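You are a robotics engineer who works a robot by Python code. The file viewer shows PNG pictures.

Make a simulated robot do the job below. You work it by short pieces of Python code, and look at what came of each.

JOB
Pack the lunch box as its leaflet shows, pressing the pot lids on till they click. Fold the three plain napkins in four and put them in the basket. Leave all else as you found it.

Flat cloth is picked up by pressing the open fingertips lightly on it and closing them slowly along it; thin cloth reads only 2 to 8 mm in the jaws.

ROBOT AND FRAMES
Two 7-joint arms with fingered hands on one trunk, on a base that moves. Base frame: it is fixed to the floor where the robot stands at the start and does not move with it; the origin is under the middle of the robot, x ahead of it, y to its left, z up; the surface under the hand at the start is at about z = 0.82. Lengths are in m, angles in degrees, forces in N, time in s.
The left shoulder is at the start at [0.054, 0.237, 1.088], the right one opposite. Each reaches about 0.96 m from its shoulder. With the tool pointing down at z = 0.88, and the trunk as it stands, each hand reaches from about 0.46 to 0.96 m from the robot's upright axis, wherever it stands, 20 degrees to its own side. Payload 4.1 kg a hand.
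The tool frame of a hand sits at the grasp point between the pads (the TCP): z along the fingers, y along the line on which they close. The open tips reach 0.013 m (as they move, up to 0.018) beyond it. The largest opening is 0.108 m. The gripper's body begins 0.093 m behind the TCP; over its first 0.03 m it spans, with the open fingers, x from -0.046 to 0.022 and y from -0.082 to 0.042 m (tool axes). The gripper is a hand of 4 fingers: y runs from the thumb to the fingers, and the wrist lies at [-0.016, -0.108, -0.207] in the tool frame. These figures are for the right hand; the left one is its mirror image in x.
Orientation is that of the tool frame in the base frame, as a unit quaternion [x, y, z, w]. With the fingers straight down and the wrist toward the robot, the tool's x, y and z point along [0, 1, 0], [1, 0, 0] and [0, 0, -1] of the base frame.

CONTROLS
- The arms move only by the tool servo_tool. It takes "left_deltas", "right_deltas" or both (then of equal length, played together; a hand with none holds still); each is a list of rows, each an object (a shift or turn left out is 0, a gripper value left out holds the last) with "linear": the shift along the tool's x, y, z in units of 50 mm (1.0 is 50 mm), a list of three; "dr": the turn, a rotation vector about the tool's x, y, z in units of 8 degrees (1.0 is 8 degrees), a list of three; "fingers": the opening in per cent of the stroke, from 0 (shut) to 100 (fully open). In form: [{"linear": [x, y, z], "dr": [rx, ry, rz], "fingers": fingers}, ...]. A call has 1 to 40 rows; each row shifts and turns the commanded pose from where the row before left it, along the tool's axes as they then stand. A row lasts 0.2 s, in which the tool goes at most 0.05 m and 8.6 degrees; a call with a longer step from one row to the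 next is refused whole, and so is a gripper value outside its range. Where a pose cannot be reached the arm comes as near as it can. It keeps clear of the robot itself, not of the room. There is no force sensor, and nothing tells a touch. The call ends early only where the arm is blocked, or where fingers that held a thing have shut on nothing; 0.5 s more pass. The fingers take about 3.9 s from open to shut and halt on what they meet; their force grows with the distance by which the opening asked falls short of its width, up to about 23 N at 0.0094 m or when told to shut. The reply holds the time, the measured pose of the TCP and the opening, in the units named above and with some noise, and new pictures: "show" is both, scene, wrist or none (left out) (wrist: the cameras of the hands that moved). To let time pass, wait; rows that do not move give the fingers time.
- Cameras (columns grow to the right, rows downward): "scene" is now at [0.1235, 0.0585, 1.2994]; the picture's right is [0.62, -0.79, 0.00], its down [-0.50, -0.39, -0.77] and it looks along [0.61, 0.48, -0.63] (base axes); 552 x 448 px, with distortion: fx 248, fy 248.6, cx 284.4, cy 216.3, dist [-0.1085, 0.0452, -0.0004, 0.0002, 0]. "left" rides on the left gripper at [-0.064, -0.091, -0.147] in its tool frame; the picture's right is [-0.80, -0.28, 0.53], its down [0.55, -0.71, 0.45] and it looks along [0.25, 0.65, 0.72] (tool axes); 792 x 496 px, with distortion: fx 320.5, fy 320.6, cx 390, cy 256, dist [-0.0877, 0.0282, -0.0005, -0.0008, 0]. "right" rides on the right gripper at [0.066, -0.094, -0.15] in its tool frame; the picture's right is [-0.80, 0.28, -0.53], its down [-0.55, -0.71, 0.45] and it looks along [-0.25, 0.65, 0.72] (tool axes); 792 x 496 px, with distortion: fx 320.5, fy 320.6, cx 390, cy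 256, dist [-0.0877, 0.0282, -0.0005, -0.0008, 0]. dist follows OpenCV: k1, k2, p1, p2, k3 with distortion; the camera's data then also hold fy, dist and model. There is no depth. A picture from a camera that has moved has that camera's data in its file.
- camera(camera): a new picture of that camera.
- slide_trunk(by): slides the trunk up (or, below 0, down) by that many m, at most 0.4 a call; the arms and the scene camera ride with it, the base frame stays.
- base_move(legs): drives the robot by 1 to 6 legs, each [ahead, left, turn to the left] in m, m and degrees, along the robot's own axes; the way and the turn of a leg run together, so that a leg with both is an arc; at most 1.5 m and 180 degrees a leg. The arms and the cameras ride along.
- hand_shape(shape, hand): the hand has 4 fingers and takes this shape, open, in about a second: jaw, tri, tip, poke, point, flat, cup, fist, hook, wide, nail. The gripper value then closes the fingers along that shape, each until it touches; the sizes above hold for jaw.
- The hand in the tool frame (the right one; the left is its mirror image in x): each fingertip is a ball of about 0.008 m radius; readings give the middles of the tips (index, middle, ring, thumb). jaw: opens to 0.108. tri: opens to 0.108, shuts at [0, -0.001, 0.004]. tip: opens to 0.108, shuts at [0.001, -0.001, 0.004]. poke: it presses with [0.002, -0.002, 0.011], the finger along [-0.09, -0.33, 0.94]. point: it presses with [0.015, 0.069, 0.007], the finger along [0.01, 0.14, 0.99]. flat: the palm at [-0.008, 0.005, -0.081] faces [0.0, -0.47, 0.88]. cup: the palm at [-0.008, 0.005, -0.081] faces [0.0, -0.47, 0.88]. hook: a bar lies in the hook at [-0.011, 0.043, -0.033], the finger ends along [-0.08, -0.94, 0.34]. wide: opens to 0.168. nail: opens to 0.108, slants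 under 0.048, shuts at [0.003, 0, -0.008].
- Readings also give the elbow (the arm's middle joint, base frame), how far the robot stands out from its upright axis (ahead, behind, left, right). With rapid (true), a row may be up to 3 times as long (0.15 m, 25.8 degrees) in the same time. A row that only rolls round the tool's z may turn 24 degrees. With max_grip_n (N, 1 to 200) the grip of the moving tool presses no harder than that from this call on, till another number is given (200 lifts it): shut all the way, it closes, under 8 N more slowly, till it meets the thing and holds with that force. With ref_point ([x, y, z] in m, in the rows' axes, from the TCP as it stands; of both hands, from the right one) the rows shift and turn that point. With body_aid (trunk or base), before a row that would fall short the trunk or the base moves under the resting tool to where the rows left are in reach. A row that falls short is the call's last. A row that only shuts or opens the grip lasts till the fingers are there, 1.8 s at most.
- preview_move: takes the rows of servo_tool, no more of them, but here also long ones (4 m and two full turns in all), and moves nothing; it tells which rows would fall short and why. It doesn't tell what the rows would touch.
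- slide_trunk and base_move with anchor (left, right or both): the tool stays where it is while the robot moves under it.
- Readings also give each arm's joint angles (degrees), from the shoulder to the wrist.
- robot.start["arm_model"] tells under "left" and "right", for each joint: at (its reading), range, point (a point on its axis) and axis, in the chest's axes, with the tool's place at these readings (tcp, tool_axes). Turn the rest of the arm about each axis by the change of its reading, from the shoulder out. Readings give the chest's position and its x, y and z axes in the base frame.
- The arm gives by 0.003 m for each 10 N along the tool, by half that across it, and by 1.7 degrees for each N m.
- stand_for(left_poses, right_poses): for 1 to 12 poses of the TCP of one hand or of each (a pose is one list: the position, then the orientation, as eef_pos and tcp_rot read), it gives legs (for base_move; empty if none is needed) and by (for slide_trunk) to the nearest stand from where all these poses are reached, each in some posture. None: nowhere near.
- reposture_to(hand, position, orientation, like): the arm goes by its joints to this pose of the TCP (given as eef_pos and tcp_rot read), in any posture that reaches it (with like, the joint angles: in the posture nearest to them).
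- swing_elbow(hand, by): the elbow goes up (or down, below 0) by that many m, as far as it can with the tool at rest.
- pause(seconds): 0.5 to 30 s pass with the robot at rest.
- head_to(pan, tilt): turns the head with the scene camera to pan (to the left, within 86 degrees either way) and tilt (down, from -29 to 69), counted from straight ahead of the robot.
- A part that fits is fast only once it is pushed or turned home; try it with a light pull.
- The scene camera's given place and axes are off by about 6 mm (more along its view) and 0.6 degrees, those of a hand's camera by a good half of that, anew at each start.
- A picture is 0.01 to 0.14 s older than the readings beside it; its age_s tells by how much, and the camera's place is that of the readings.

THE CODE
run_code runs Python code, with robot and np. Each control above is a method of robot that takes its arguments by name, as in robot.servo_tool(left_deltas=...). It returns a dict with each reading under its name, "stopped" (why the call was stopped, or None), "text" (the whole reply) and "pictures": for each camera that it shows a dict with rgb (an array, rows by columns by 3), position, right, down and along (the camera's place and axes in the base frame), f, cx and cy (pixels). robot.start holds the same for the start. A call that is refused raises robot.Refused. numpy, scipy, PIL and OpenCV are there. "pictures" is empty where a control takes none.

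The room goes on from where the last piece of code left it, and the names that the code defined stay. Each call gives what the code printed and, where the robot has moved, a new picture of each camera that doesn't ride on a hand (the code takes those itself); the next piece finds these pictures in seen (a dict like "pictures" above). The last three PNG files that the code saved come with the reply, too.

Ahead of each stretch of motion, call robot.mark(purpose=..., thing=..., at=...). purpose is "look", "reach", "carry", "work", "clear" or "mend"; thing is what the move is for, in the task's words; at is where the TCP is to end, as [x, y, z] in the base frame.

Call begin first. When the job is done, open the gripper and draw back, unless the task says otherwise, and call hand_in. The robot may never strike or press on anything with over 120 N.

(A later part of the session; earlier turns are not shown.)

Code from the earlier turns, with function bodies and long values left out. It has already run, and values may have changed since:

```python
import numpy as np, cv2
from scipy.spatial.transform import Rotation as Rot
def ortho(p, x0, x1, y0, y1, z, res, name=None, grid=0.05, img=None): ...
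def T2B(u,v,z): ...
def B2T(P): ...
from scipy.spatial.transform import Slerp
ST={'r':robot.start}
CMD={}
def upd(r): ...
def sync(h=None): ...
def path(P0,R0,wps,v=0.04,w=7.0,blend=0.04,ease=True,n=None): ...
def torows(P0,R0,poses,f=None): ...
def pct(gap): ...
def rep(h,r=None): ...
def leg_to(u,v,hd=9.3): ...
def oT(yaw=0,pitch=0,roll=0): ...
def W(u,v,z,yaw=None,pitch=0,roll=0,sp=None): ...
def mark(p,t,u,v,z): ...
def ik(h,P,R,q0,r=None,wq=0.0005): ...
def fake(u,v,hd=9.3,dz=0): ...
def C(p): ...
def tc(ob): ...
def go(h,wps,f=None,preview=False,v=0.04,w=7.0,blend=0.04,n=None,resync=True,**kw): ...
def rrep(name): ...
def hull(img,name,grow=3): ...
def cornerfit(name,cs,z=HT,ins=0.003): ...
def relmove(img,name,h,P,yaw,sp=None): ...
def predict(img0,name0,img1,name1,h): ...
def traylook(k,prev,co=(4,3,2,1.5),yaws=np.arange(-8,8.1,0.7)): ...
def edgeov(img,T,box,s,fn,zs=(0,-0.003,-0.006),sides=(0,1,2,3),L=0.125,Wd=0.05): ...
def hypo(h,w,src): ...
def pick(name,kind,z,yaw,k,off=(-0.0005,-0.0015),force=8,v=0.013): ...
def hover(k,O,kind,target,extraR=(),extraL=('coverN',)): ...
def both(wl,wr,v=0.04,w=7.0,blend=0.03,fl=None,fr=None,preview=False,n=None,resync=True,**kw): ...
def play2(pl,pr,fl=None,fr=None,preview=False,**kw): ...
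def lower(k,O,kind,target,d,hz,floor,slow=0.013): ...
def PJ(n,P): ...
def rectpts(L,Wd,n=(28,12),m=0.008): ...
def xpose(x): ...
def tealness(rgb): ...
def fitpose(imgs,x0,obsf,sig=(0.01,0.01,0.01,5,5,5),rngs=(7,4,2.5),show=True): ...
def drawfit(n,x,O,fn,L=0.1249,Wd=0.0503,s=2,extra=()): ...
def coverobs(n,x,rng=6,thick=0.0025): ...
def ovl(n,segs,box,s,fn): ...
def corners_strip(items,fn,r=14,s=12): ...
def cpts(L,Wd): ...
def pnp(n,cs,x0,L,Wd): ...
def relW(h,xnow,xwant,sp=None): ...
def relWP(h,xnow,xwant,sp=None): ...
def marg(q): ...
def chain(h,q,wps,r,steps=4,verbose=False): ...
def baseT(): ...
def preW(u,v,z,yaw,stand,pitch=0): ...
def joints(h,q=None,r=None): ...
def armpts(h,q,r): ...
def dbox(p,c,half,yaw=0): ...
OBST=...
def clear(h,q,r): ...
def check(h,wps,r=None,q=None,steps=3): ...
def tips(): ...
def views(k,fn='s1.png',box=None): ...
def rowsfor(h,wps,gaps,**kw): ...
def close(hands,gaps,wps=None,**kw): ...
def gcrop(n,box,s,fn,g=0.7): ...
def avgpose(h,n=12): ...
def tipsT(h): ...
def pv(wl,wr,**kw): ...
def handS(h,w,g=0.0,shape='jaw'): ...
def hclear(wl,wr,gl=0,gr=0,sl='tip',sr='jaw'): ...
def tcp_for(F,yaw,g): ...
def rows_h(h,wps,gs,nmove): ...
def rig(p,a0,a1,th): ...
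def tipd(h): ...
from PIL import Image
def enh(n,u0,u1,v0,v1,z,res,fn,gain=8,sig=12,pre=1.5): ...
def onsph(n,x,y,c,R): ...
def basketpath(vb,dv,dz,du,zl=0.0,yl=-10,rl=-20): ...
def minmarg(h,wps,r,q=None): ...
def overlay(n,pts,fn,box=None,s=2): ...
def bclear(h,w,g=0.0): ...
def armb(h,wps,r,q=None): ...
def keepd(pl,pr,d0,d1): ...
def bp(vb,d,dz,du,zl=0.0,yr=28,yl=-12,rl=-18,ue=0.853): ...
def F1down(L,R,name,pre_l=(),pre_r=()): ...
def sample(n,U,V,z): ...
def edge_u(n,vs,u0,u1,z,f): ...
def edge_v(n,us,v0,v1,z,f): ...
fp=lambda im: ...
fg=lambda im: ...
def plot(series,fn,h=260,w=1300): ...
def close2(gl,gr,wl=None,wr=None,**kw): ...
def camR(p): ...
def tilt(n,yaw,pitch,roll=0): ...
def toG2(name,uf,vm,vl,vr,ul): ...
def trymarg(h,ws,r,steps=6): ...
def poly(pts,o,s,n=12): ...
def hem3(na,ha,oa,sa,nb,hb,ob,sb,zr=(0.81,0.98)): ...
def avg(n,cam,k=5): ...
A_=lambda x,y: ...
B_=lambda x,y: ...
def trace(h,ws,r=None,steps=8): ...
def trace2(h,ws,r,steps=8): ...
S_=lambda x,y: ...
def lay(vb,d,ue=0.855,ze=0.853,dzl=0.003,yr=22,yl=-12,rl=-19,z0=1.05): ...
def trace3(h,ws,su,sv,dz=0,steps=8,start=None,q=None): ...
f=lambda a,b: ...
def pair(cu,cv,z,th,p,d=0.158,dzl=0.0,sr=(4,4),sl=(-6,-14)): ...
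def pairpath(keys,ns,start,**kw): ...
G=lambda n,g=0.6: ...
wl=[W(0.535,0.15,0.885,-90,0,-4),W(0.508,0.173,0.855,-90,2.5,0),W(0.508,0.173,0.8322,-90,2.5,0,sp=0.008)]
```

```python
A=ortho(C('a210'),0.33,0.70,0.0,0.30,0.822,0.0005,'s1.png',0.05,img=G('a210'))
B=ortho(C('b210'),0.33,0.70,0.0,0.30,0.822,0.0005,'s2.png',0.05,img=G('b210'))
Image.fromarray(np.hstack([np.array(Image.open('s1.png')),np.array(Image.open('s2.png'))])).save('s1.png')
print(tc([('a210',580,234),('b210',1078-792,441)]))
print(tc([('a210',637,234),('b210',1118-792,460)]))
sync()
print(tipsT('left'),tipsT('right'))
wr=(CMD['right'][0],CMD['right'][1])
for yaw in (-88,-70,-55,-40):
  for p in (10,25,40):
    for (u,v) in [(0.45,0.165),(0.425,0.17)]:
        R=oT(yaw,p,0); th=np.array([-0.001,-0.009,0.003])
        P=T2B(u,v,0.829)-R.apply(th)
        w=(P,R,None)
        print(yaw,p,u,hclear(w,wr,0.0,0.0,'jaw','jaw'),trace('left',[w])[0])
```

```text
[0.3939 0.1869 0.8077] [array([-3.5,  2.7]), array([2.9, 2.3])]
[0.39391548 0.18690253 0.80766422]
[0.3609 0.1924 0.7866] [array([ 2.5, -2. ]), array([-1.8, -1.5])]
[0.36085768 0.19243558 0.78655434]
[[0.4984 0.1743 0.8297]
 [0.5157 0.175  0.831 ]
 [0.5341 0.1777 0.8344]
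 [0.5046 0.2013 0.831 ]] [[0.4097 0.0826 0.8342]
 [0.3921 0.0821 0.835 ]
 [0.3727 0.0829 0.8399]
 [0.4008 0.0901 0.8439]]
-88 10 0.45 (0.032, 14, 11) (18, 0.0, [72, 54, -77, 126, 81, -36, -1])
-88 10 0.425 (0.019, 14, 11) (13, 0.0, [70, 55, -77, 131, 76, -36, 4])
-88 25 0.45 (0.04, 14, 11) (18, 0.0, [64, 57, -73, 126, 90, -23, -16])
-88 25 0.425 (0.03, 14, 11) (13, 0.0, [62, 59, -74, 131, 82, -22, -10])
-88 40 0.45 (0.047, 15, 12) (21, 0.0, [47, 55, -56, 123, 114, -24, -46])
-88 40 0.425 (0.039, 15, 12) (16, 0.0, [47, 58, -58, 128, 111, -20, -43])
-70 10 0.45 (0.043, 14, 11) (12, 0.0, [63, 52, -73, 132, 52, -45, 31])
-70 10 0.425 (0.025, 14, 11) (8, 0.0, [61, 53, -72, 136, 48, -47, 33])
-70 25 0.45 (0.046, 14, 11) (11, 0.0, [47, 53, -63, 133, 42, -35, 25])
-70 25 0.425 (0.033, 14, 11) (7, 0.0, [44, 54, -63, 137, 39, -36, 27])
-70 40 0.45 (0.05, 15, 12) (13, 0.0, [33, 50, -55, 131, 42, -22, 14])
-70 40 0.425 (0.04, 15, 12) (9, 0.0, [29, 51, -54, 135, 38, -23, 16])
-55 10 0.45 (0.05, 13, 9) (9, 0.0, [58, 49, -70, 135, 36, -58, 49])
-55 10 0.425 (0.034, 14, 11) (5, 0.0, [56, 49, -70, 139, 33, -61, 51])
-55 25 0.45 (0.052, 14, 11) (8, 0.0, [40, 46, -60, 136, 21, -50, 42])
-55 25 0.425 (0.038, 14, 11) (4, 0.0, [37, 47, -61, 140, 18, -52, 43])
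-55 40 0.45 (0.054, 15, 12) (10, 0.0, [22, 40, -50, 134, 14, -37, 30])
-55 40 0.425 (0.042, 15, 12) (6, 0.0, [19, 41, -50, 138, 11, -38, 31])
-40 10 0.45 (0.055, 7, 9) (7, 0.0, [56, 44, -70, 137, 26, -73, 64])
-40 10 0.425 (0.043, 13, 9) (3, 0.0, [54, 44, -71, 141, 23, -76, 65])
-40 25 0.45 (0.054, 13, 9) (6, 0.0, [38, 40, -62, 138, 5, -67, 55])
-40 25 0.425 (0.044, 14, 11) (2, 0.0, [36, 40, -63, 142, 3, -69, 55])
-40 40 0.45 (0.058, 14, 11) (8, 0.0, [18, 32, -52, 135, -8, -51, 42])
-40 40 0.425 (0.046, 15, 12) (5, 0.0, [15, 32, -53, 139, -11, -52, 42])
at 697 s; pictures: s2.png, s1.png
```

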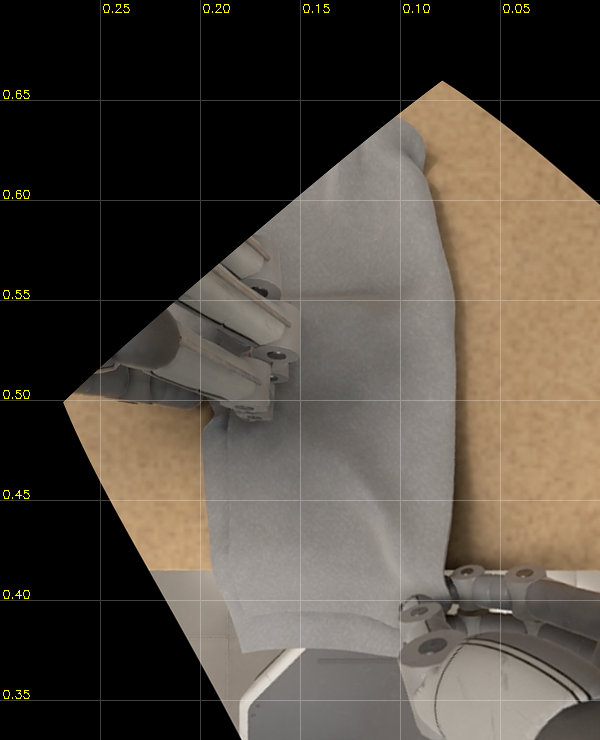

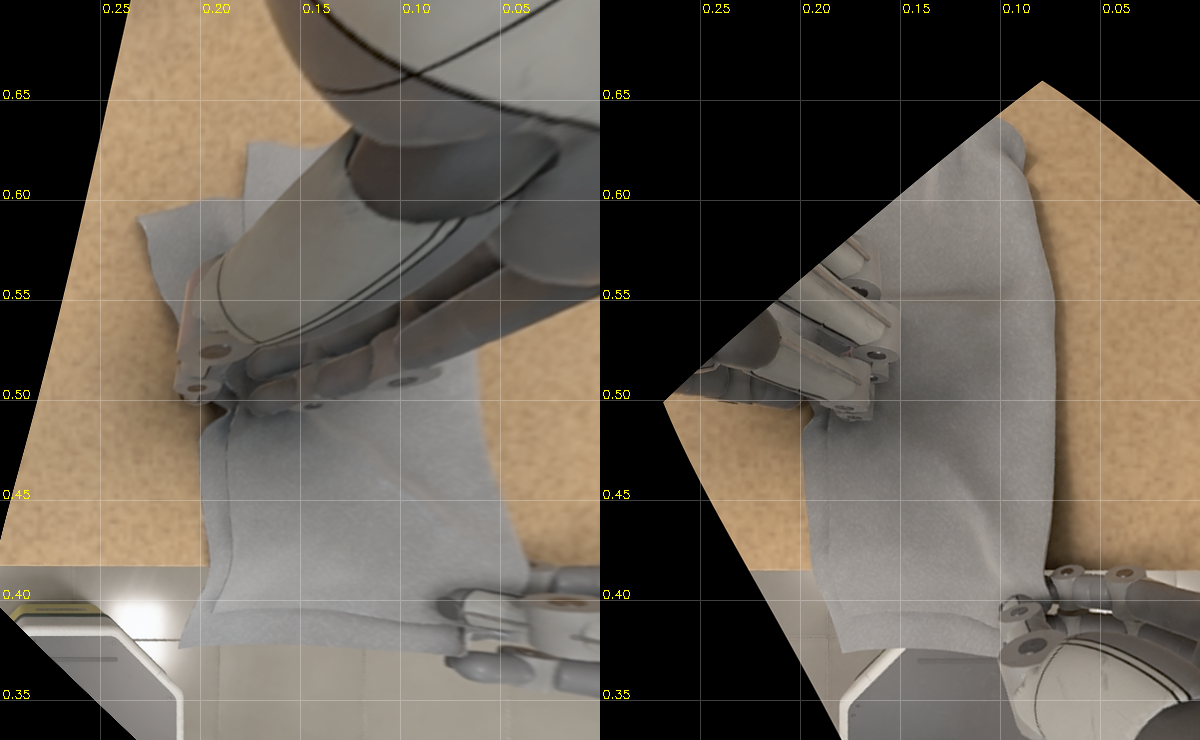

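```python
print(ST['r']['left_fingertips'])
def Wth(h,u,v,z,yaw,p,roll=0,sp=None,k=3):
    R=oT(yaw,p,roll); return (T2B(u,v,z)-R.apply(np.array(ST['r'][h+'_fingertips'][k])),R,sp)
w1=W(0.5055,0.190,0.852,-88,3.5,0,0.012)
w2=Wth('left',0.456,0.171,0.846,-85,16,0,0.025)
print(hclear(w2,wr,0.018,0,'jaw','jaw'),hclear(Wth('left',0.424,0.179,0.83,-85,16),wr,0.018,0,'jaw','jaw'),trace('left',[w1,w2]))
mark('reach','grey napkin',*B2T(w2[0]))
go('left',[w1,w2],blend=0.008)
views(211,'s1.png')
A=ortho(C('a211'),0.33,0.70,0.0,0.30,0.822,0.0005,'s2.png',0.05,img=G('a211'))
B=ortho(C('b211'),0.33,0.70,0.0,0.30,0.822,0.0005,'s3.png',0.05,img=G('b211'))
Image.fromarray(np.hstack([np.array(Image.open('s2.png')),np.array(Image.open('s3.png'))])).save('s2.png')
```

```text
[[-0.0076, 0.0153, 0.0044], [0.0097, 0.0153, 0.0031], [0.0282, 0.0135, -0.0004], [-0.0005, -0.0113, 0.0014]]
(0.044, 14, 10) (0.024, 14, 11) [(27, 0.0, [78, 54, -76, 117, 97, -43, -14]), (16, 0.0, [69, 56, -75, 128, 79, -31, 0])]
left t 698.8 T [0.4581 0.1601 0.8489] err mm [ 0.7 -0.5 -1.6] rot err [ 0.2  0.2 -0.2] gap 0.0198 q [70.5, 56.3, -76.2, 127.8, 79.0, -30.1, 1.1] elbow [0.34 0.64 1.07] stopped None
at 699 s; pictures: scene, s1.png, s3.png, s2.png
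```

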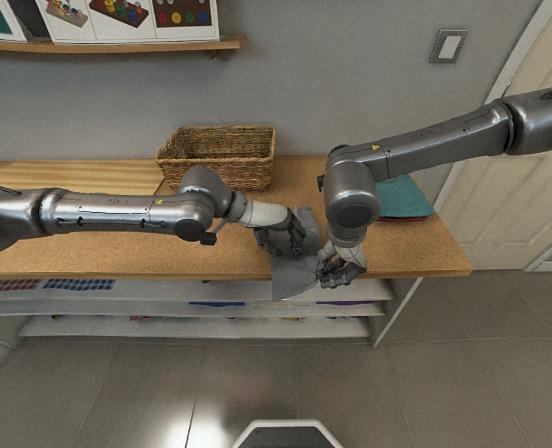

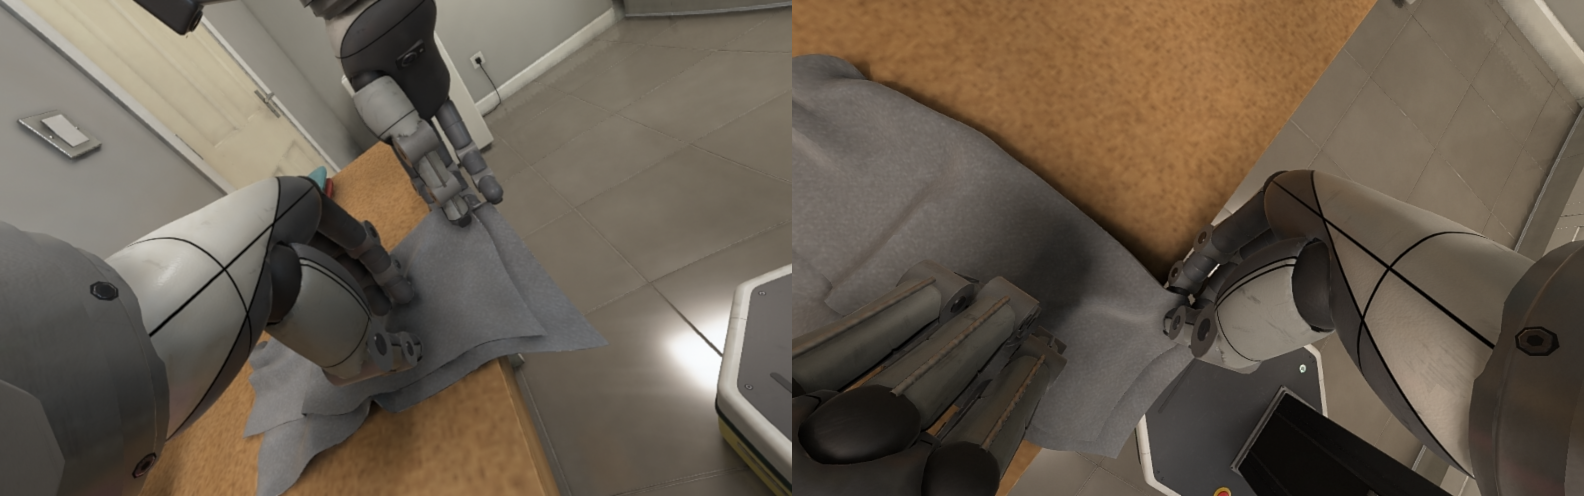

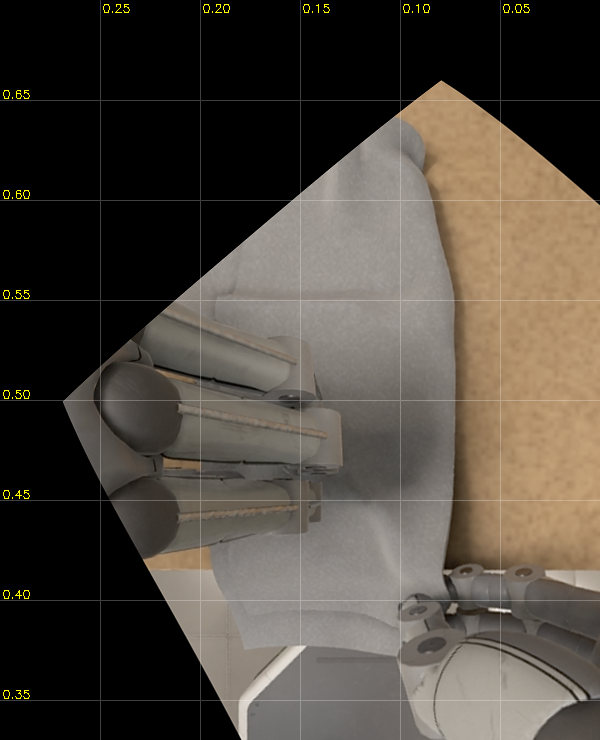

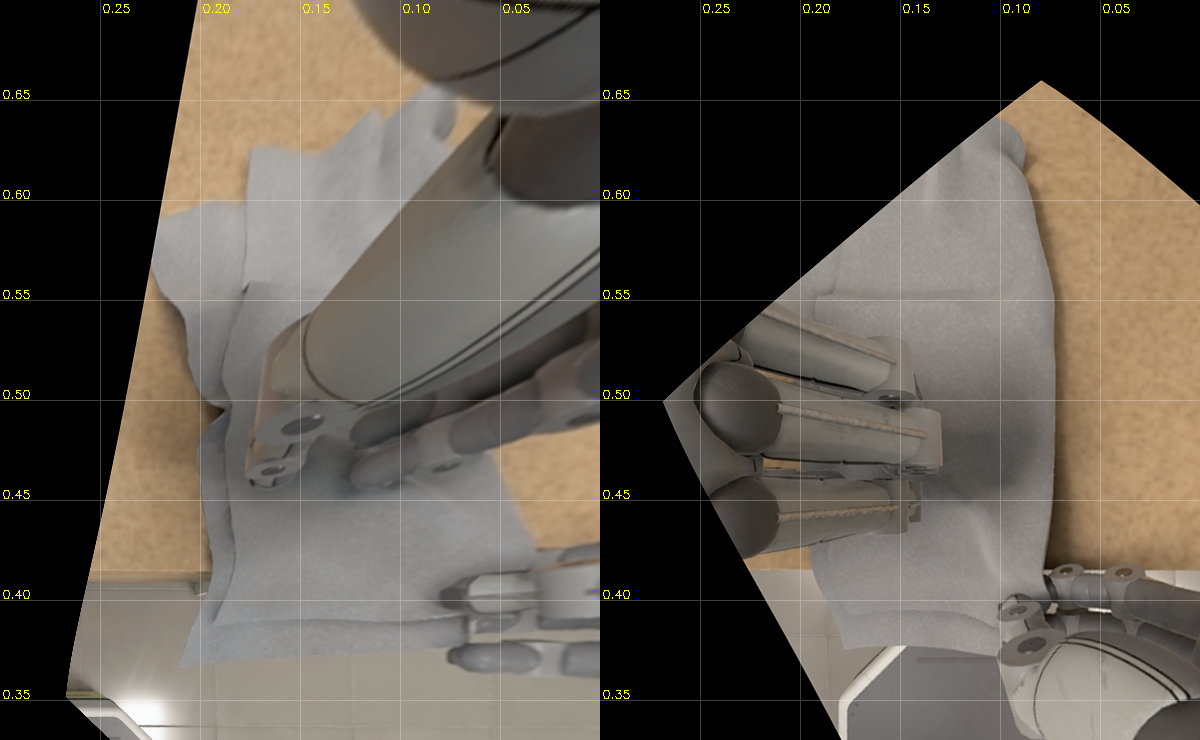

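```python
w1=Wth('left',0.457,0.172,0.8305,-85,16,0,0.007)
w2=Wth('left',0.440,0.175,0.8300,-85,16,0,0.006)
mark('work','grey napkin',*B2T(w2[0]))
go('left',[w1,w2],blend=0.002)
print(tipsT('left'))
def look2(k,u0=0.33,u1=0.70,v0=0.0,v1=0.30,z=0.822):
    views(k,'s1.png')
    ortho(C('a%d'%k),u0,u1,v0,v1,z,0.0005,'s3.png',0.05,img=G('a%d'%k)); a=np.array(Image.open('s3.png'))
    ortho(C('b%d'%k),u0,u1,v0,v1,z,0.0005,'s3.png',0.05,img=G('b%d'%k)); b=np.array(Image.open('s3.png'))
    import os; os.remove('s3.png')
    Image.fromarray(np.hstack([a,b])).save('s2.png')
look2(212)
```

```text
left t 700.5 T [0.4416 0.157  0.8387] err mm [ 0.9 -0.1  1.2] rot err [-0.2 -0.5 -0.2] gap 0.0196 q [67.3, 56.0, -76.0, 130.3, 71.6, -30.3, 5.5] elbow [0.33 0.64 1.05] stopped None
[[0.4351 0.1385 0.8395]
 [0.4536 0.1393 0.8396]
 [0.4706 0.1428 0.8435]
 [0.441  0.1718 0.8307]]
at 701 s; pictures: scene, s1.png, s2.png
```

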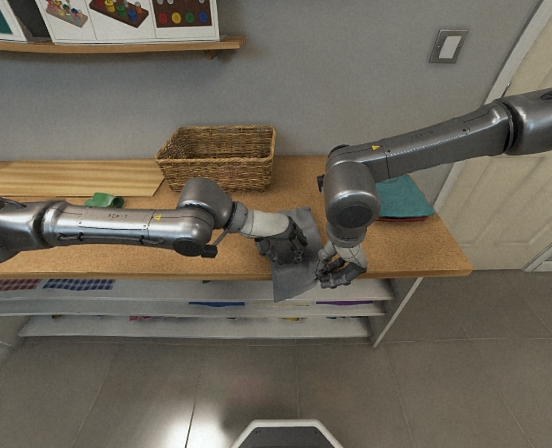

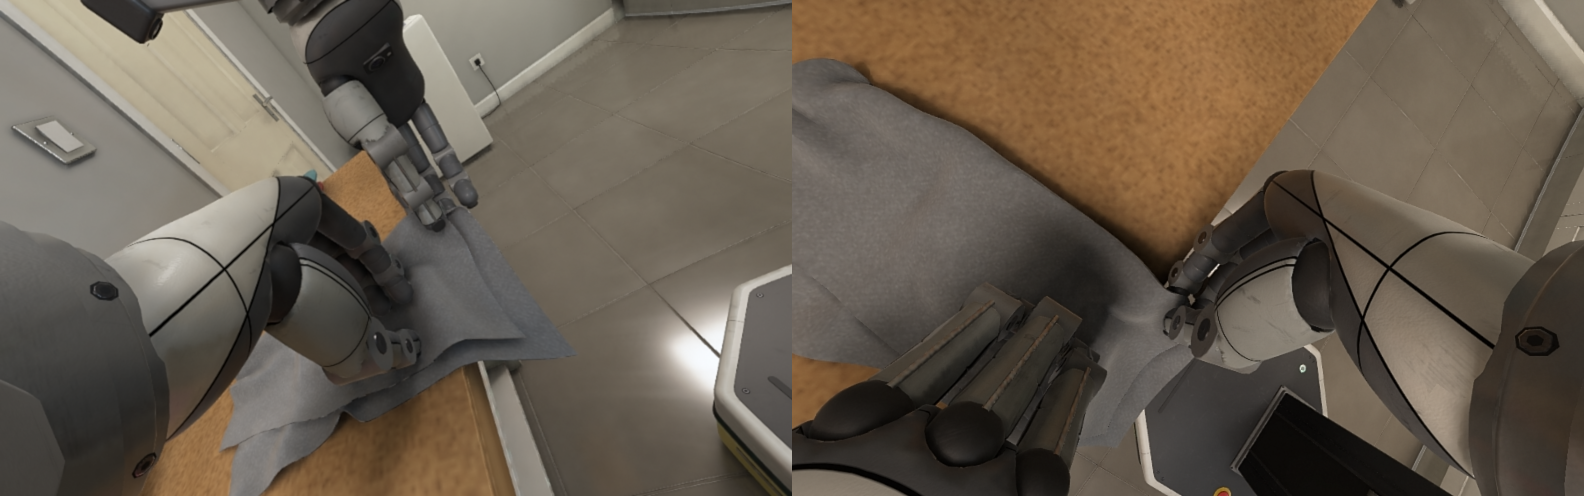

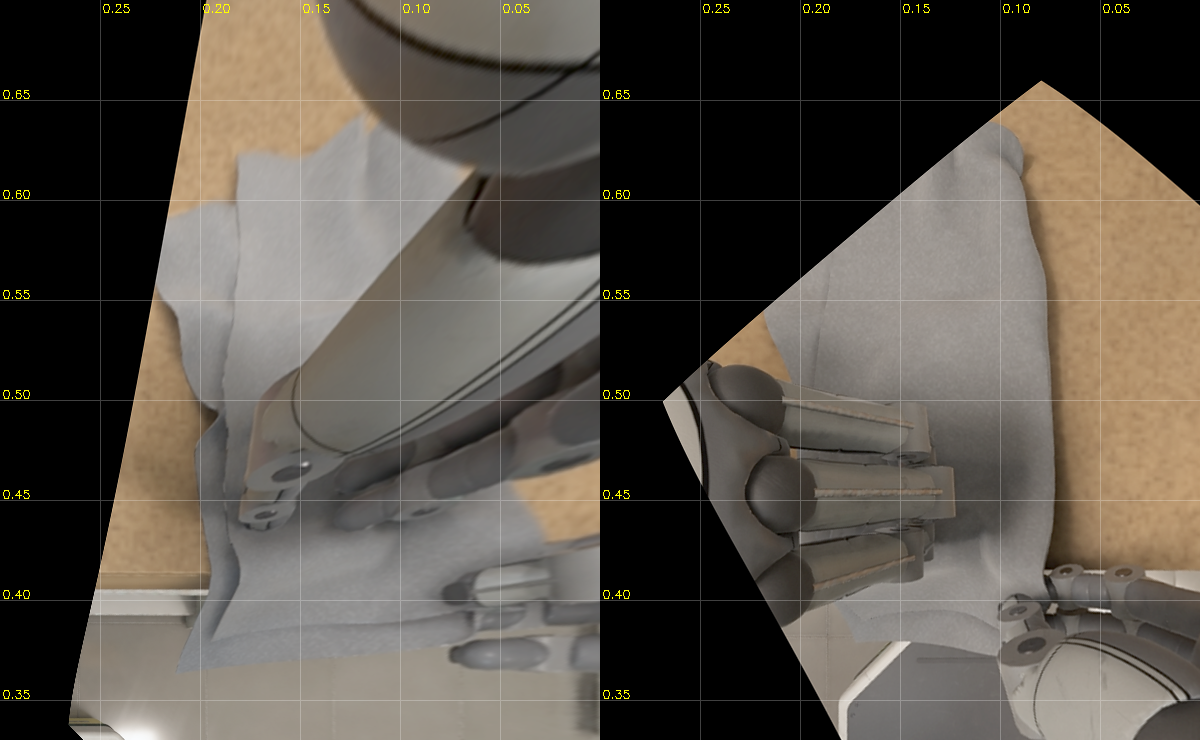

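```python
w2=Wth('left',0.423,0.178,0.8300,-85,16,0,0.006)
print(hclear(w2,wr,0.018,0,'jaw','jaw'))
mark('work','grey napkin',*B2T(w2[0]))
go('left',[w2],blend=0.002)
print(tipsT('left'))
look2(213)
```

```text
(0.019, 14, 11)
left t 701.9 T [0.4235 0.1626 0.8396] err mm [-0.1 -0.6  1.7] rot err [0.1 0.1 0.2] gap 0.0178 q [65.8, 57.1, -75.4, 133.5, 68.2, -31.7, 9.1] elbow [0.32 0.65 1.04] stopped None
[[0.4172 0.1441 0.8403]
 [0.4357 0.145  0.8403]
 [0.4527 0.1486 0.8441]
 [0.4232 0.1787 0.8309]]
at 702 s; pictures: scene, s1.png, s2.png
```

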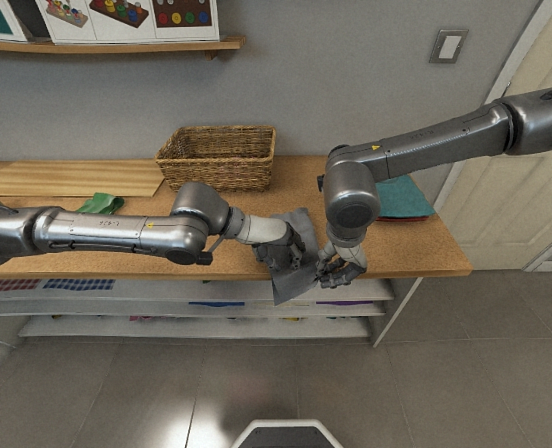

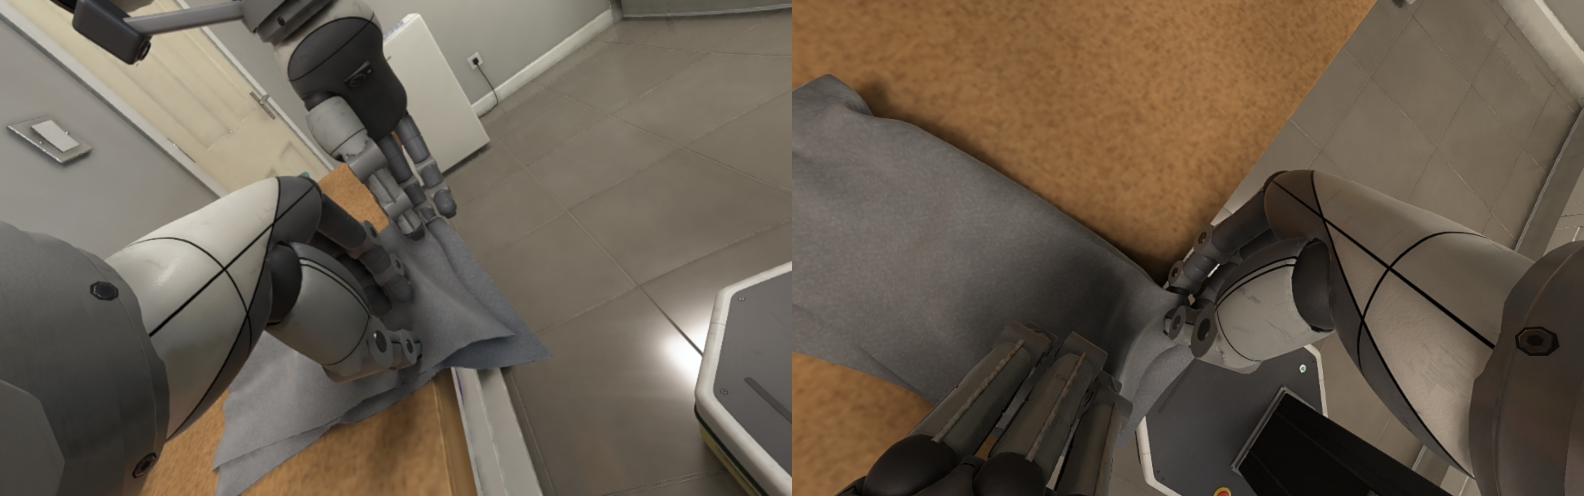

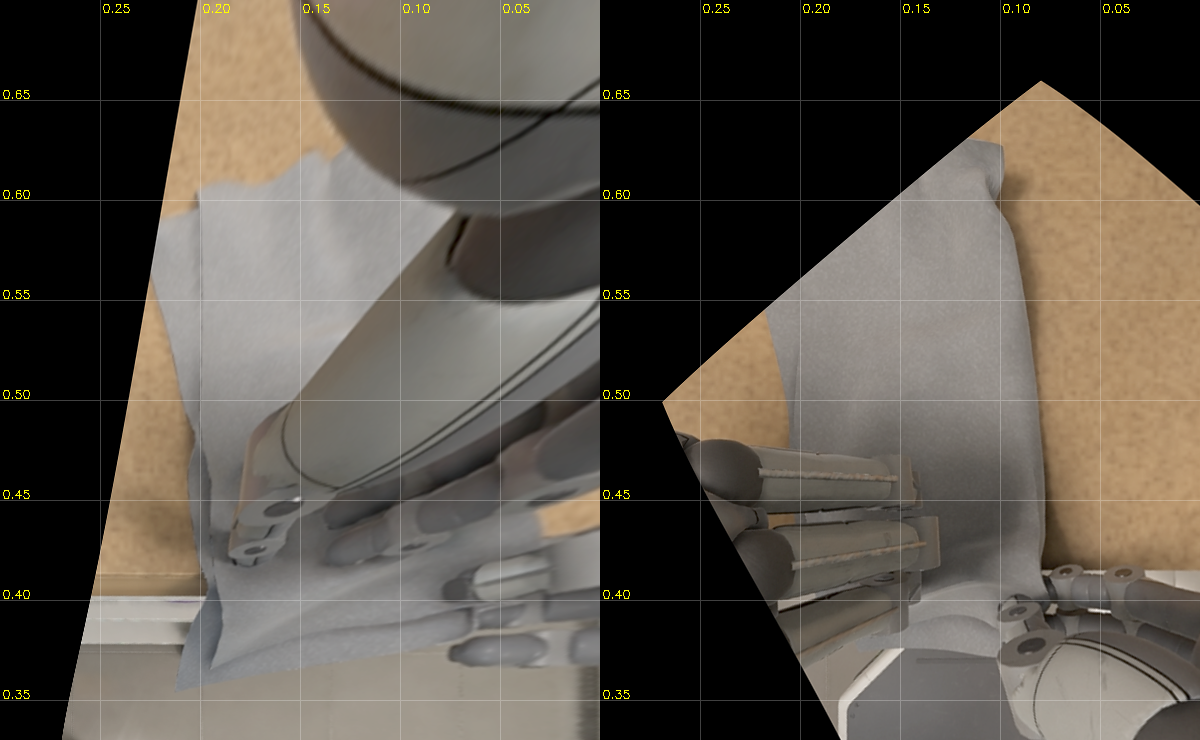

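```python
print(robot.start['arm_model']['left'])
qr=np.array(ST['r']['right_joint angles']); ql=np.array(ST['r']['left_joint angles'])
print(qr,ql)
for sv in (0.163,0.12,0.2):
  for (yaw,p) in [(-85,-32),(-65,-32),(-45,-25)]:
    q=qr.copy(); out=[]
    for su in np.linspace(-0.058,-0.36,7):
        r=fake(su,0.163+(sv-0.163)*(su+0.058)/(-0.302)); w=W(0.385,0.088,0.842,yaw,p,4)
        for it in range(2): q,e=ik('right',w[0],w[1],q,r)
        out.append((round(su,2),round(marg(q)),round(float(e),2)))
    print(sv,yaw,p,out,q.round())
```

```text
{'at': [-45.87, 52.5, 84.16, 129.51, 98.01, -94.44, -4.01], 'range': [[-66.0, 170.0], [-23.0, 147.0], [-147.0, 147.0], [2.0, 144.0], [-164.0, 164.0], [-115.0, 115.0], [-172.0, 172.0]], 'point': [[0.0678, 0.1634, 0.0008], [0.0522, 0.235, 0.0072], [-0.015, 0.3178, -0.0355], [-0.1566, 0.5324, -0.1176], [-0.0825, 0.5703, -0.0453], [0.0812, 0.6498, 0.1015], [0.1145, 0.6499, 0.0577]], 'axis': [[0.0006, -0.9547, -0.2975], [0.6977, 0.2135, -0.6838], [0.5849, -0.7209, 0.3716], [0.652, 0.1454, -0.7442], [-0.7443, -0.0642, -0.6647], [0.0521, -0.9979, 0.038], [-0.6061, -0.0014, 0.7954]], 'slides': [False, False, False, False, False, False, False], 'tcp': [0.1905, 0.6341, -0.105], 'tool_axes': [[0.0035, 1.0, 0.0044], [1.0, -0.0035, 0.0054], [0.0054, 0.0044, -1.0]]}
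[ 97.7  52.4 -96.3 120.3 -89.1  72.6  -8.9] [ 65.8  57.1 -75.4 133.5  68.2 -31.7   9.1]
0.163 -85 -32 [(np.float64(-0.06), 24, 0.0), (np.float64(-0.11), 32, 0.0), (np.float64(-0.16), 42, 0.0), (np.float64(-0.21), 41, 0.0), (np.float64(-0.26), 40, 0.0), (np.float64(-0.31), 39, 0.0), (np.float64(-0.36), 37, 0.0)] [ 92.  34. -94.  52. -79.  78. -59.]
0.163 -65 -32 [(np.float64(-0.06), 25, 0.0), (np.float64(-0.11), 34, 0.0), (np.float64(-0.16), 43, 0.0), (np.float64(-0.21), 43, 0.0), (np.float64(-0.26), 42, 0.0), (np.float64(-0.31), 41, 0.0), (np.float64(-0.36), 39, 0.0)] [ 91.  33. -93.  50. -79.  76. -82.]
0.163 -45 -25 [(np.float64(-0.06), 24, 0.0), (np.float64(-0.11), 33, 0.0), (np.float64(-0.16), 42, 0.0), (np.float64(-0.21), 44, 0.0), (np.float64(-0.26), 44, 0.0), (np.float64(-0.31), 43, 0.0), (np.float64(-0.36), 42, 0.0)] [ 93.  33. -94.  52. -83.  73. -98.]
0.12 -85 -32 [(np.float64(-0.06), 24, 0.0), (np.float64(-0.11), 33, 0.0), (np.float64(-0.16), 42, 0.0), (np.float64(-0.21), 41, 0.0), (np.float64(-0.26), 40, 0.0), (np.float64(-0.31), 38, 0.0), (np.float64(-0.36), 36, 0.0)] [ 93.  28. -93.  48. -79.  79. -58.]
0.12 -65 -32 [(np.float64(-0.06), 25, 0.0), (np.float64(-0.11), 34, 0.0), (np.float64(-0.16), 43, 0.0), (np.float64(-0.21), 43, 0.0), (np.float64(-0.26), 41, 0.0), (np.float64(-0.31), 40, 0.0), (np.float64(-0.36), 38, 0.0)] [ 92.  28. -93.  46. -79.  77. -80.]
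0.12 -45 -25 [(np.float64(-0.06), 24, 0.0), (np.float64(-0.11), 33, 0.0), (np.float64(-0.16), 43, 0.0), (np.float64(-0.21), 43, 0.0), (np.float64(-0.26), 43, 0.0), (np.float64(-0.31), 42, 0.0), (np.float64(-0.36), 41, 0.0)] [ 93.  27. -94.  47. -83.  74. -96.]
0.2 -85 -32 [(np.float64(-0.06), 24, 0.0), (np.float64(-0.11), 32, 0.0), (np.float64(-0.16), 41, 0.0), (np.float64(-0.21), 42, 0.0), (np.float64(-0.26), 41, 0.0), (np.float64(-0.31), 39, 0.0), (np.float64(-0.36), 38, 0.0)] [ 91.  38. -94.  55. -79.  77. -61.]
0.2 -65 -32 [(np.float64(-0.06), 25, 0.0), (np.float64(-0.11), 33, 0.0), (np.float64(-0.16), 42, 0.0), (np.float64(-0.21), 43, 0.0), (np.float64(-0.26), 42, 0.0), (np.float64(-0.31), 41, 0.0), (np.float64(-0.36), 39, 0.0)] [ 90.  38. -93.  52. -79.  76. -84.]
0.2 -45 -25 [(np.float64(-0.06), 24, 0.0), (np.float64(-0.11), 32, 0.0), (np.float64(-0.16), 42, 0.0), (np.float64(-0.21), 44, 0.0), (np.float64(-0.26), 44, 0.0), (np.float64(-0.31), 44, 0.0), (np.float64(-0.36), 43, 0.0)] [ 92.  37. -95.  54. -83.  72. -99.]
at 702 s; pictures: none, as the robot has not moved
```

```python
print(OBST)
for su in (-0.15,-0.22,-0.28,-0.33):
  for dz in (0,-0.1):
    r=fake(su,0.163,dz=dz); row=[]
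    for yaw in (-10,-25,-40,-55):
      for p in (70,85):
        q=ql.copy(); m=99
        seq=[W(0.423+su+0.058,0.163,0.88+dz,-85,16,0),W(0.30+(su+0.33)*0.3,0.2,0.85,(yaw-85)/2,50,0),W(0.33,0.17,0.80,yaw,p,0),W(0.375,0.16,0.79,yaw,p,0)]
        for a,b in zip(seq[:-1],seq[1:]):
            for t in np.linspace(0,1,4)[1:]:
                q,e=ik('left',a[0]+(b[0]-a[0])*t,Slerp([0,1],Rot.concatenate([a[1],b[1]]))(t),q,r)
        row.append((yaw,p,round(marg(q)),round(float(e),1)))
    print(su,dz,row,q.round())
```

```text
{'box': ((0.544, 1.105, 0.87), (0.126, 0.053, 0.052), -44), 'handle': ((0.544, 1.105, 0.93), (0.045, 0.008, 0.012), -44), 'shelf': ((0.885, 0.785, 1.21), (0.078, 0.52, 0.015), 0), 'leaflets': ((0.9, 0.785, 1.35), (0.06, 0.47, 0.13), 0), 'table': ((0.687, 0.63, 0.8), (0.27, 0.92, 0.0175), 0), 'basket': ((0.8235, 0.3735, 0.885), (0.124, 0.18, 0.066), 0)}
-0.15 0 [(-10, 70, 0, 0.0), (-10, 85, 5, 0.0), (-25, 70, 19, 0.0), (-25, 85, 23, 0.0), (-40, 70, 26, 0.0), (-40, 85, 36, 0.0), (-55, 70, 27, 0.0), (-55, 85, 37, 0.0)] [ 15.  35. -58. 107.  39.  38. -10.]
-0.15 -0.1 [(-10, 70, 27, 0.0), (-10, 85, 0, 0.0), (-25, 70, 19, 0.0), (-25, 85, 17, 0.0), (-40, 70, 15, 0.0), (-40, 85, 23, 0.0), (-55, 70, 16, 0.0), (-55, 85, 24, 0.0)] [ 10.  30. -44. 120.  32.  18.  -3.]
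-0.22 0 [(-10, 70, 0, 0.0), (-10, 85, 4, 0.0), (-25, 70, 18, 0.0), (-25, 85, 22, 0.0), (-40, 70, 35, 0.0), (-40, 85, 41, 0.0), (-55, 70, 33, 0.0), (-55, 85, 47, 0.0)] [ 28.  36. -66.  97.  51.  46. -11.]
-0.22 -0.1 [(-10, 70, 0, 0.0), (-10, 85, 0, 0.0), (-25, 70, 20, 0.0), (-25, 85, 16, 0.0), (-40, 70, 25, 0.0), (-40, 85, 32, 0.0), (-55, 70, 25, 0.0), (-55, 85, 33, 0.0)] [ 22.  33. -47. 111.  44.  24.  -6.]
-0.28 0 [(-10, 70, 0, 0.1), (-10, 85, 4, 0.0), (-25, 70, 18, 0.0), (-25, 85, 22, 0.0), (-40, 70, 38, 0.0), (-40, 85, 42, 0.0), (-55, 70, 44, 0.0), (-55, 85, 57, 0.0)] [ 41.  36. -77.  87.  62.  55. -10.]
-0.28 -0.1 [(-10, 70, 0, 0.0), (-10, 85, 0, 0.0), (-25, 70, 19, 0.0), (-25, 85, 17, 0.0), (-40, 70, 33, 0.0), (-40, 85, 36, 0.0), (-55, 70, 31, 0.0), (-55, 85, 40, 0.0)] [ 46.  44. -73. 104.  74.  46. -19.]
-0.33 0 [(-10, 70, 0, 0.0), (-10, 85, 5, 0.0), (-25, 70, 18, 0.0), (-25, 85, 24, 0.0), (-40, 70, 40, 0.0), (-40, 85, 44, 0.0), (-55, 70, 39, 0.0), (-55, 85, 27, 0.0)] [  25.    4.    0.   72.  131.  -53. -108.]
-0.33 -0.1 [(-10, 70, 0, 0.1), (-10, 85, 0, 0.0), (-25, 70, 19, 0.0), (-25, 85, 18, 0.0), (-40, 70, 37, 0.0), (-40, 85, 38, 0.0), (-55, 70, 42, 0.0), (-55, 85, 31, 0.0)] [ 25.   8.  -4.  90. 124. -39. -92.]
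at 702 s; pictures: none, as the robot has not moved
```

```python
sync()
w1=W(0.4235,0.164,0.862,-85,16,0,0.012); w2=W(0.44,0.215,0.885,-72,26,0,0.03)
print(trace('left',[w1,w2]),hclear(w1,wr,0.018,0,'jaw','jaw'),hclear(w2,wr,0.018,0,'jaw','jaw'))
mark('clear','grey napkin',*B2T(w2[0]))
go('left',[w1,w2],blend=0.01)
look2(214,z=0.81)
```

```text
[(10, 0.0, [68, 59, -75, 134, 73, -32, 8]), (5, 0.0, [53, 67, -64, 139, 55, -26, 21])] (0.023, 14, 10) (0.078, 14, 9)
left t 704.5 T [0.4382 0.2154 0.882 ] err mm [-1.8  0.4 -3. ] rot err [0.  0.2 0.1] gap 0.0207 q [52.5, 67.1, -64.3, 139.2, 53.7, -26.1, 22.4] elbow [0.25 0.71 1.02] stopped None
at 704 s; pictures: scene, s1.png, s2.png
```

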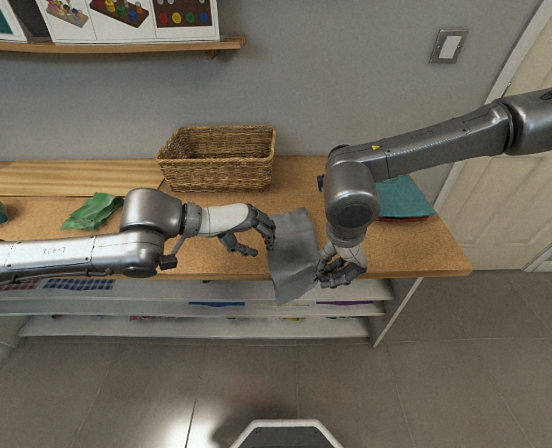

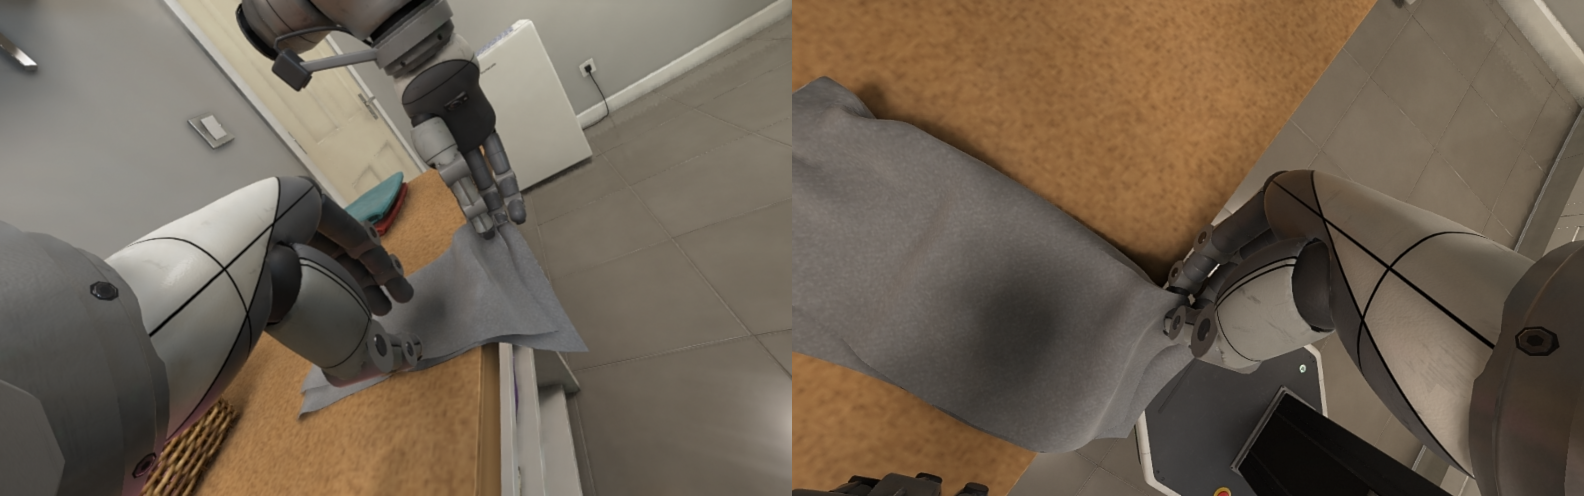

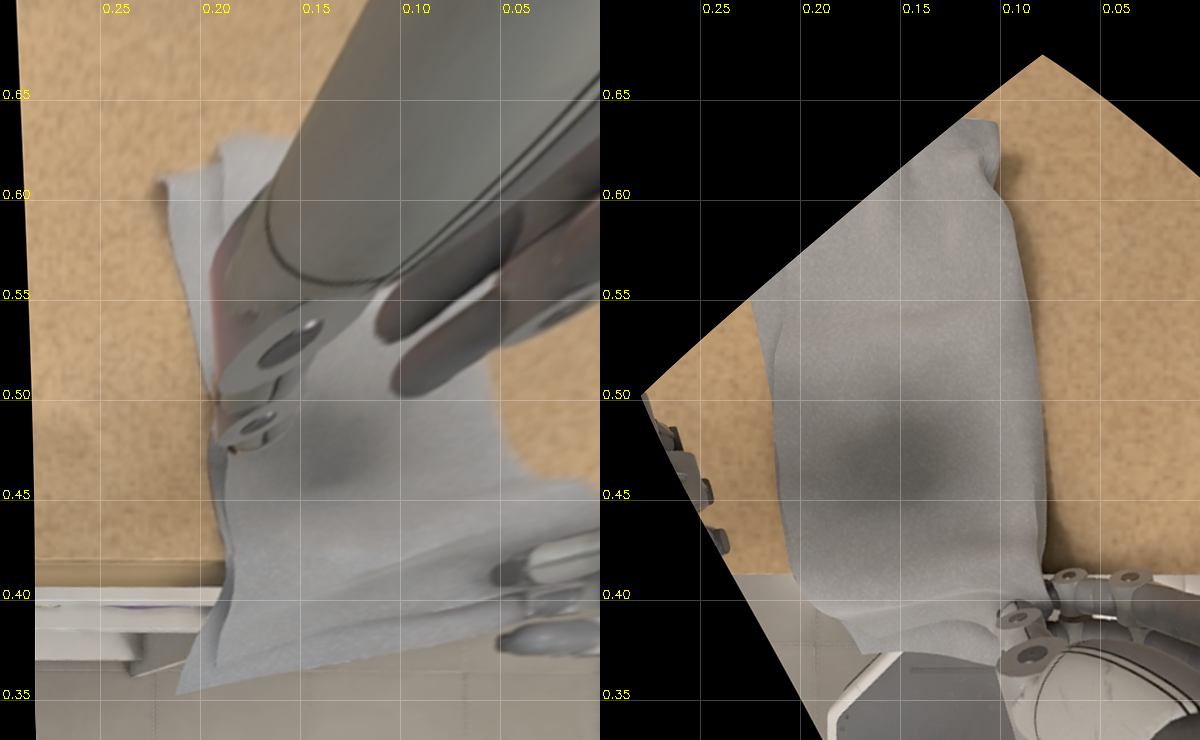

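```python
gcrop('a214',(470,200,620,380),5,'s1.png',0.8); gcrop('b214',(250,300,450,470),5,'s2.png',0.8)
tc([('a214',556,332),('b214',1108-792,426)]); tc([('a214',587,351),('b214',1128-792,438)])
mark('reach','grey napkin',0.24,0.215,0.882)
r=upd(robot.base_move(legs=[leg_to(-0.26,0.14)],anchor='right')); sync(); print(r['stopped'],baseT()); rep('left');rep('right')
views(215,'s3.png')
```

```text
[0.3767 0.1757 0.7874] [array([-4.5,  3.5]), array([5.6, 1.1])]
[0.3584 0.1826 0.7717] [array([ 1.2, -1. ]), array([-1.4, -0.3])]
None (np.float64(-0.25525553738677786), np.float64(0.14232097748886924), -0.10000000000000142)
left t 709.8 T [0.2365 0.1888 0.8821] err mm [0. 0. 0.] rot err [0. 0. 0.] gap 0.0207 q [52.4, 67.1, -64.3, 139.2, 53.6, -26.0, 22.3] elbow [0.06 0.69 1.03] stopped None
right t 709.8 T [0.3989 0.0876 0.8427] err mm [0. 0. 0.] rot err [0. 0. 0.] gap 0.0023 q [93.9, 41.3, -94.0, 78.3, -82.3, 75.4, -40.8] elbow [ 0.19 -0.21  1.16] stopped None
at 710 s; pictures: scene, s1.png, s2.png, s3.png
```

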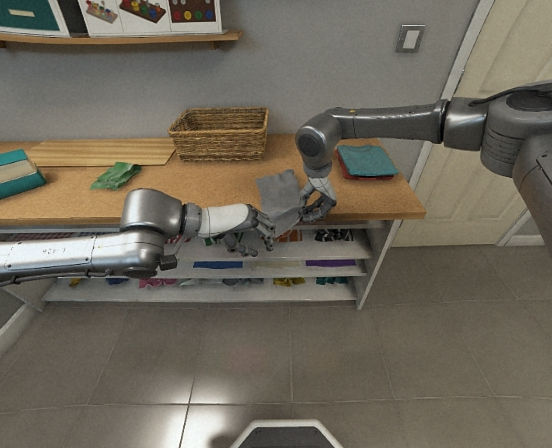

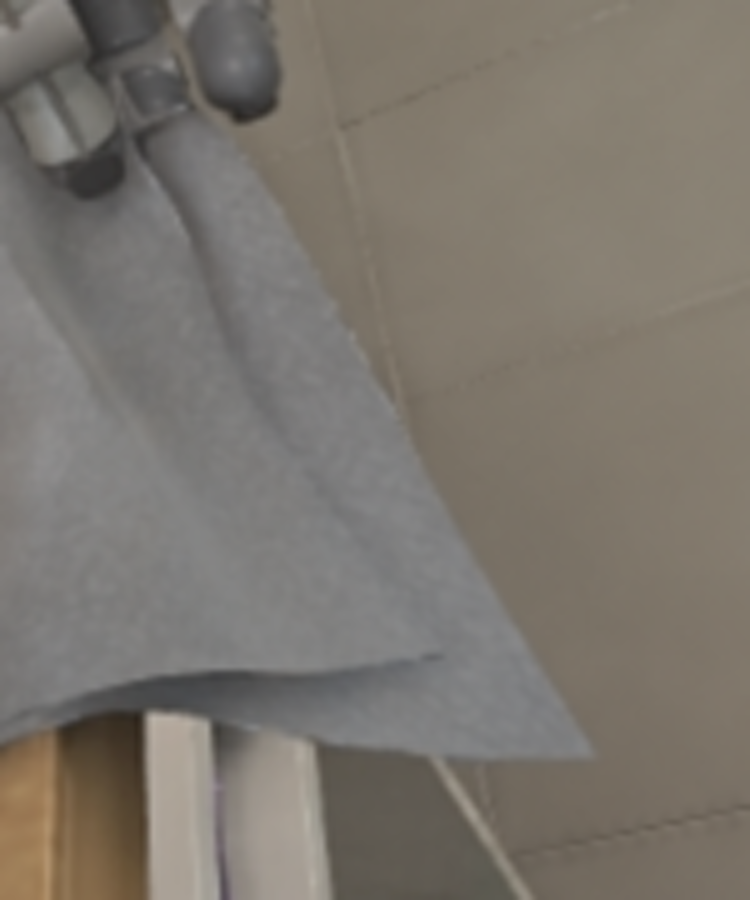

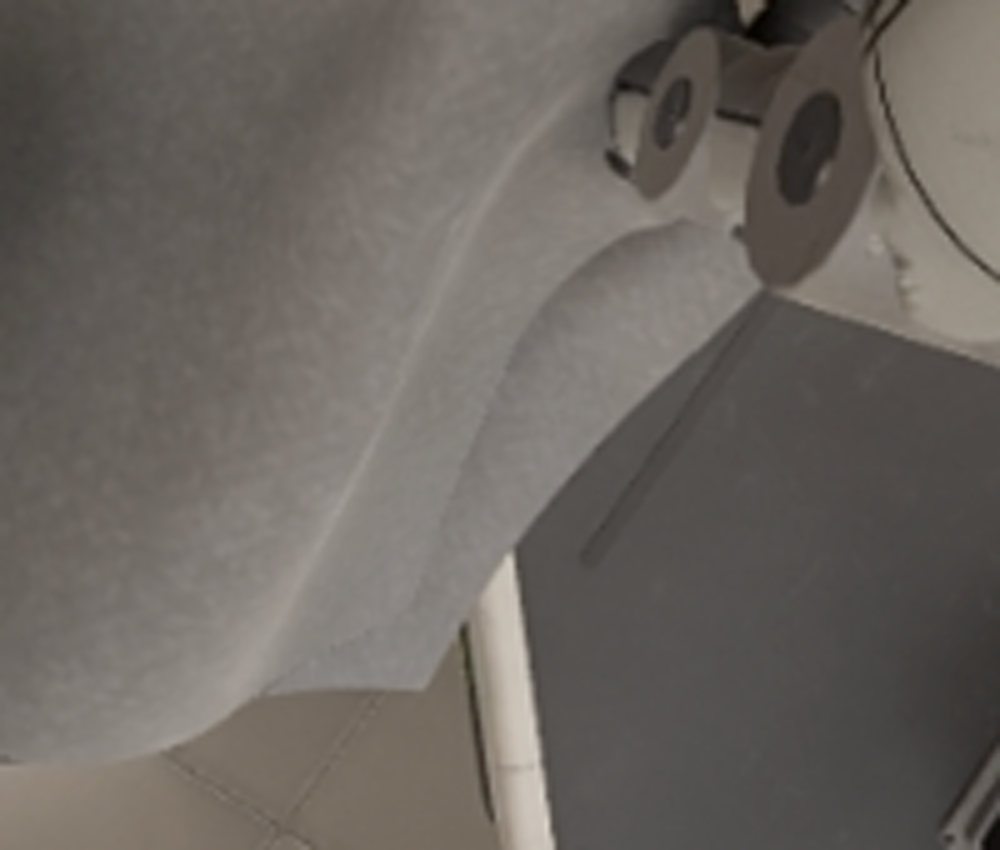

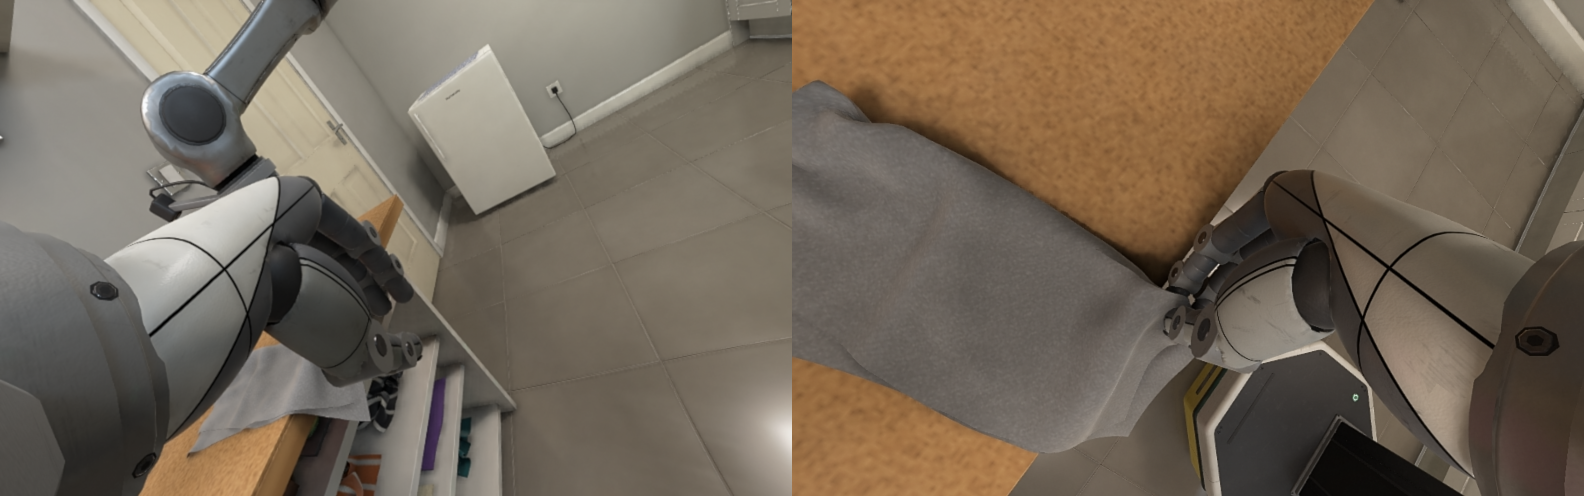

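```python
sync(); wr=(CMD['right'][0],CMD['right'][1])
ws=[W(0.275,0.22,0.85,-50,55,0),W(0.325,0.205,0.803,-30,85,0)]
w3=W(0.393,0.166,0.802,-30,85,0); w4=W(0.375,0.167,0.810,-30,85,0)
print(trace('left',ws+[w3,w4])); print([hclear(w,wr,0.08,0,'jaw','jaw') for w in ws+[w3]],hclear(w4,wr,0,0,'jaw','jaw'))
check('left',ws+[w3,w4])
pl=path(*CMD['left'],ws); print(len(pl))
print(robot.preview_move(left_deltas=torows(*CMD['left'],pl))['text'][:600])
```

```text
[(5, 0.0, [7, 43, -36, 131, 16, -14, 23]), (15, 0.0, [-3, 10, -29, 105, 7, 25, 0]), (28, 0.0, [7, 5, -28, 93, 9, 25, -2]), (28, 0.0, [5, 5, -28, 97, 8, 23, -2])]
[(0.122, 15, 9), (0.101, 16, 12), (0.039, 16, 12)] (0.051, 16, 12)
left [0.275 0.22  0.85 ] marg 11 err 0.0 elbow [-0.11  0.62  0.79] {}
left [0.325 0.205 0.803] marg 35 err 0.0 elbow [-0.17  0.45  0.7 ] {}
left [0.393 0.166 0.802] marg 30 err 0.0 elbow [-0.1   0.41  0.71] {}
left [0.375 0.167 0.81 ] marg 30 err 0.0 elbow [-0.12  0.41  0.71] {}
12
every row is in reach
left fingertips at the last pose, as now bent (base frame): [[0.29, 0.245, 0.819], [0.297, 0.262, 0.82], [0.299, 0.28, 0.821], [0.29, 0.255, 0.784]]
at 710 s; pictures: scene
```

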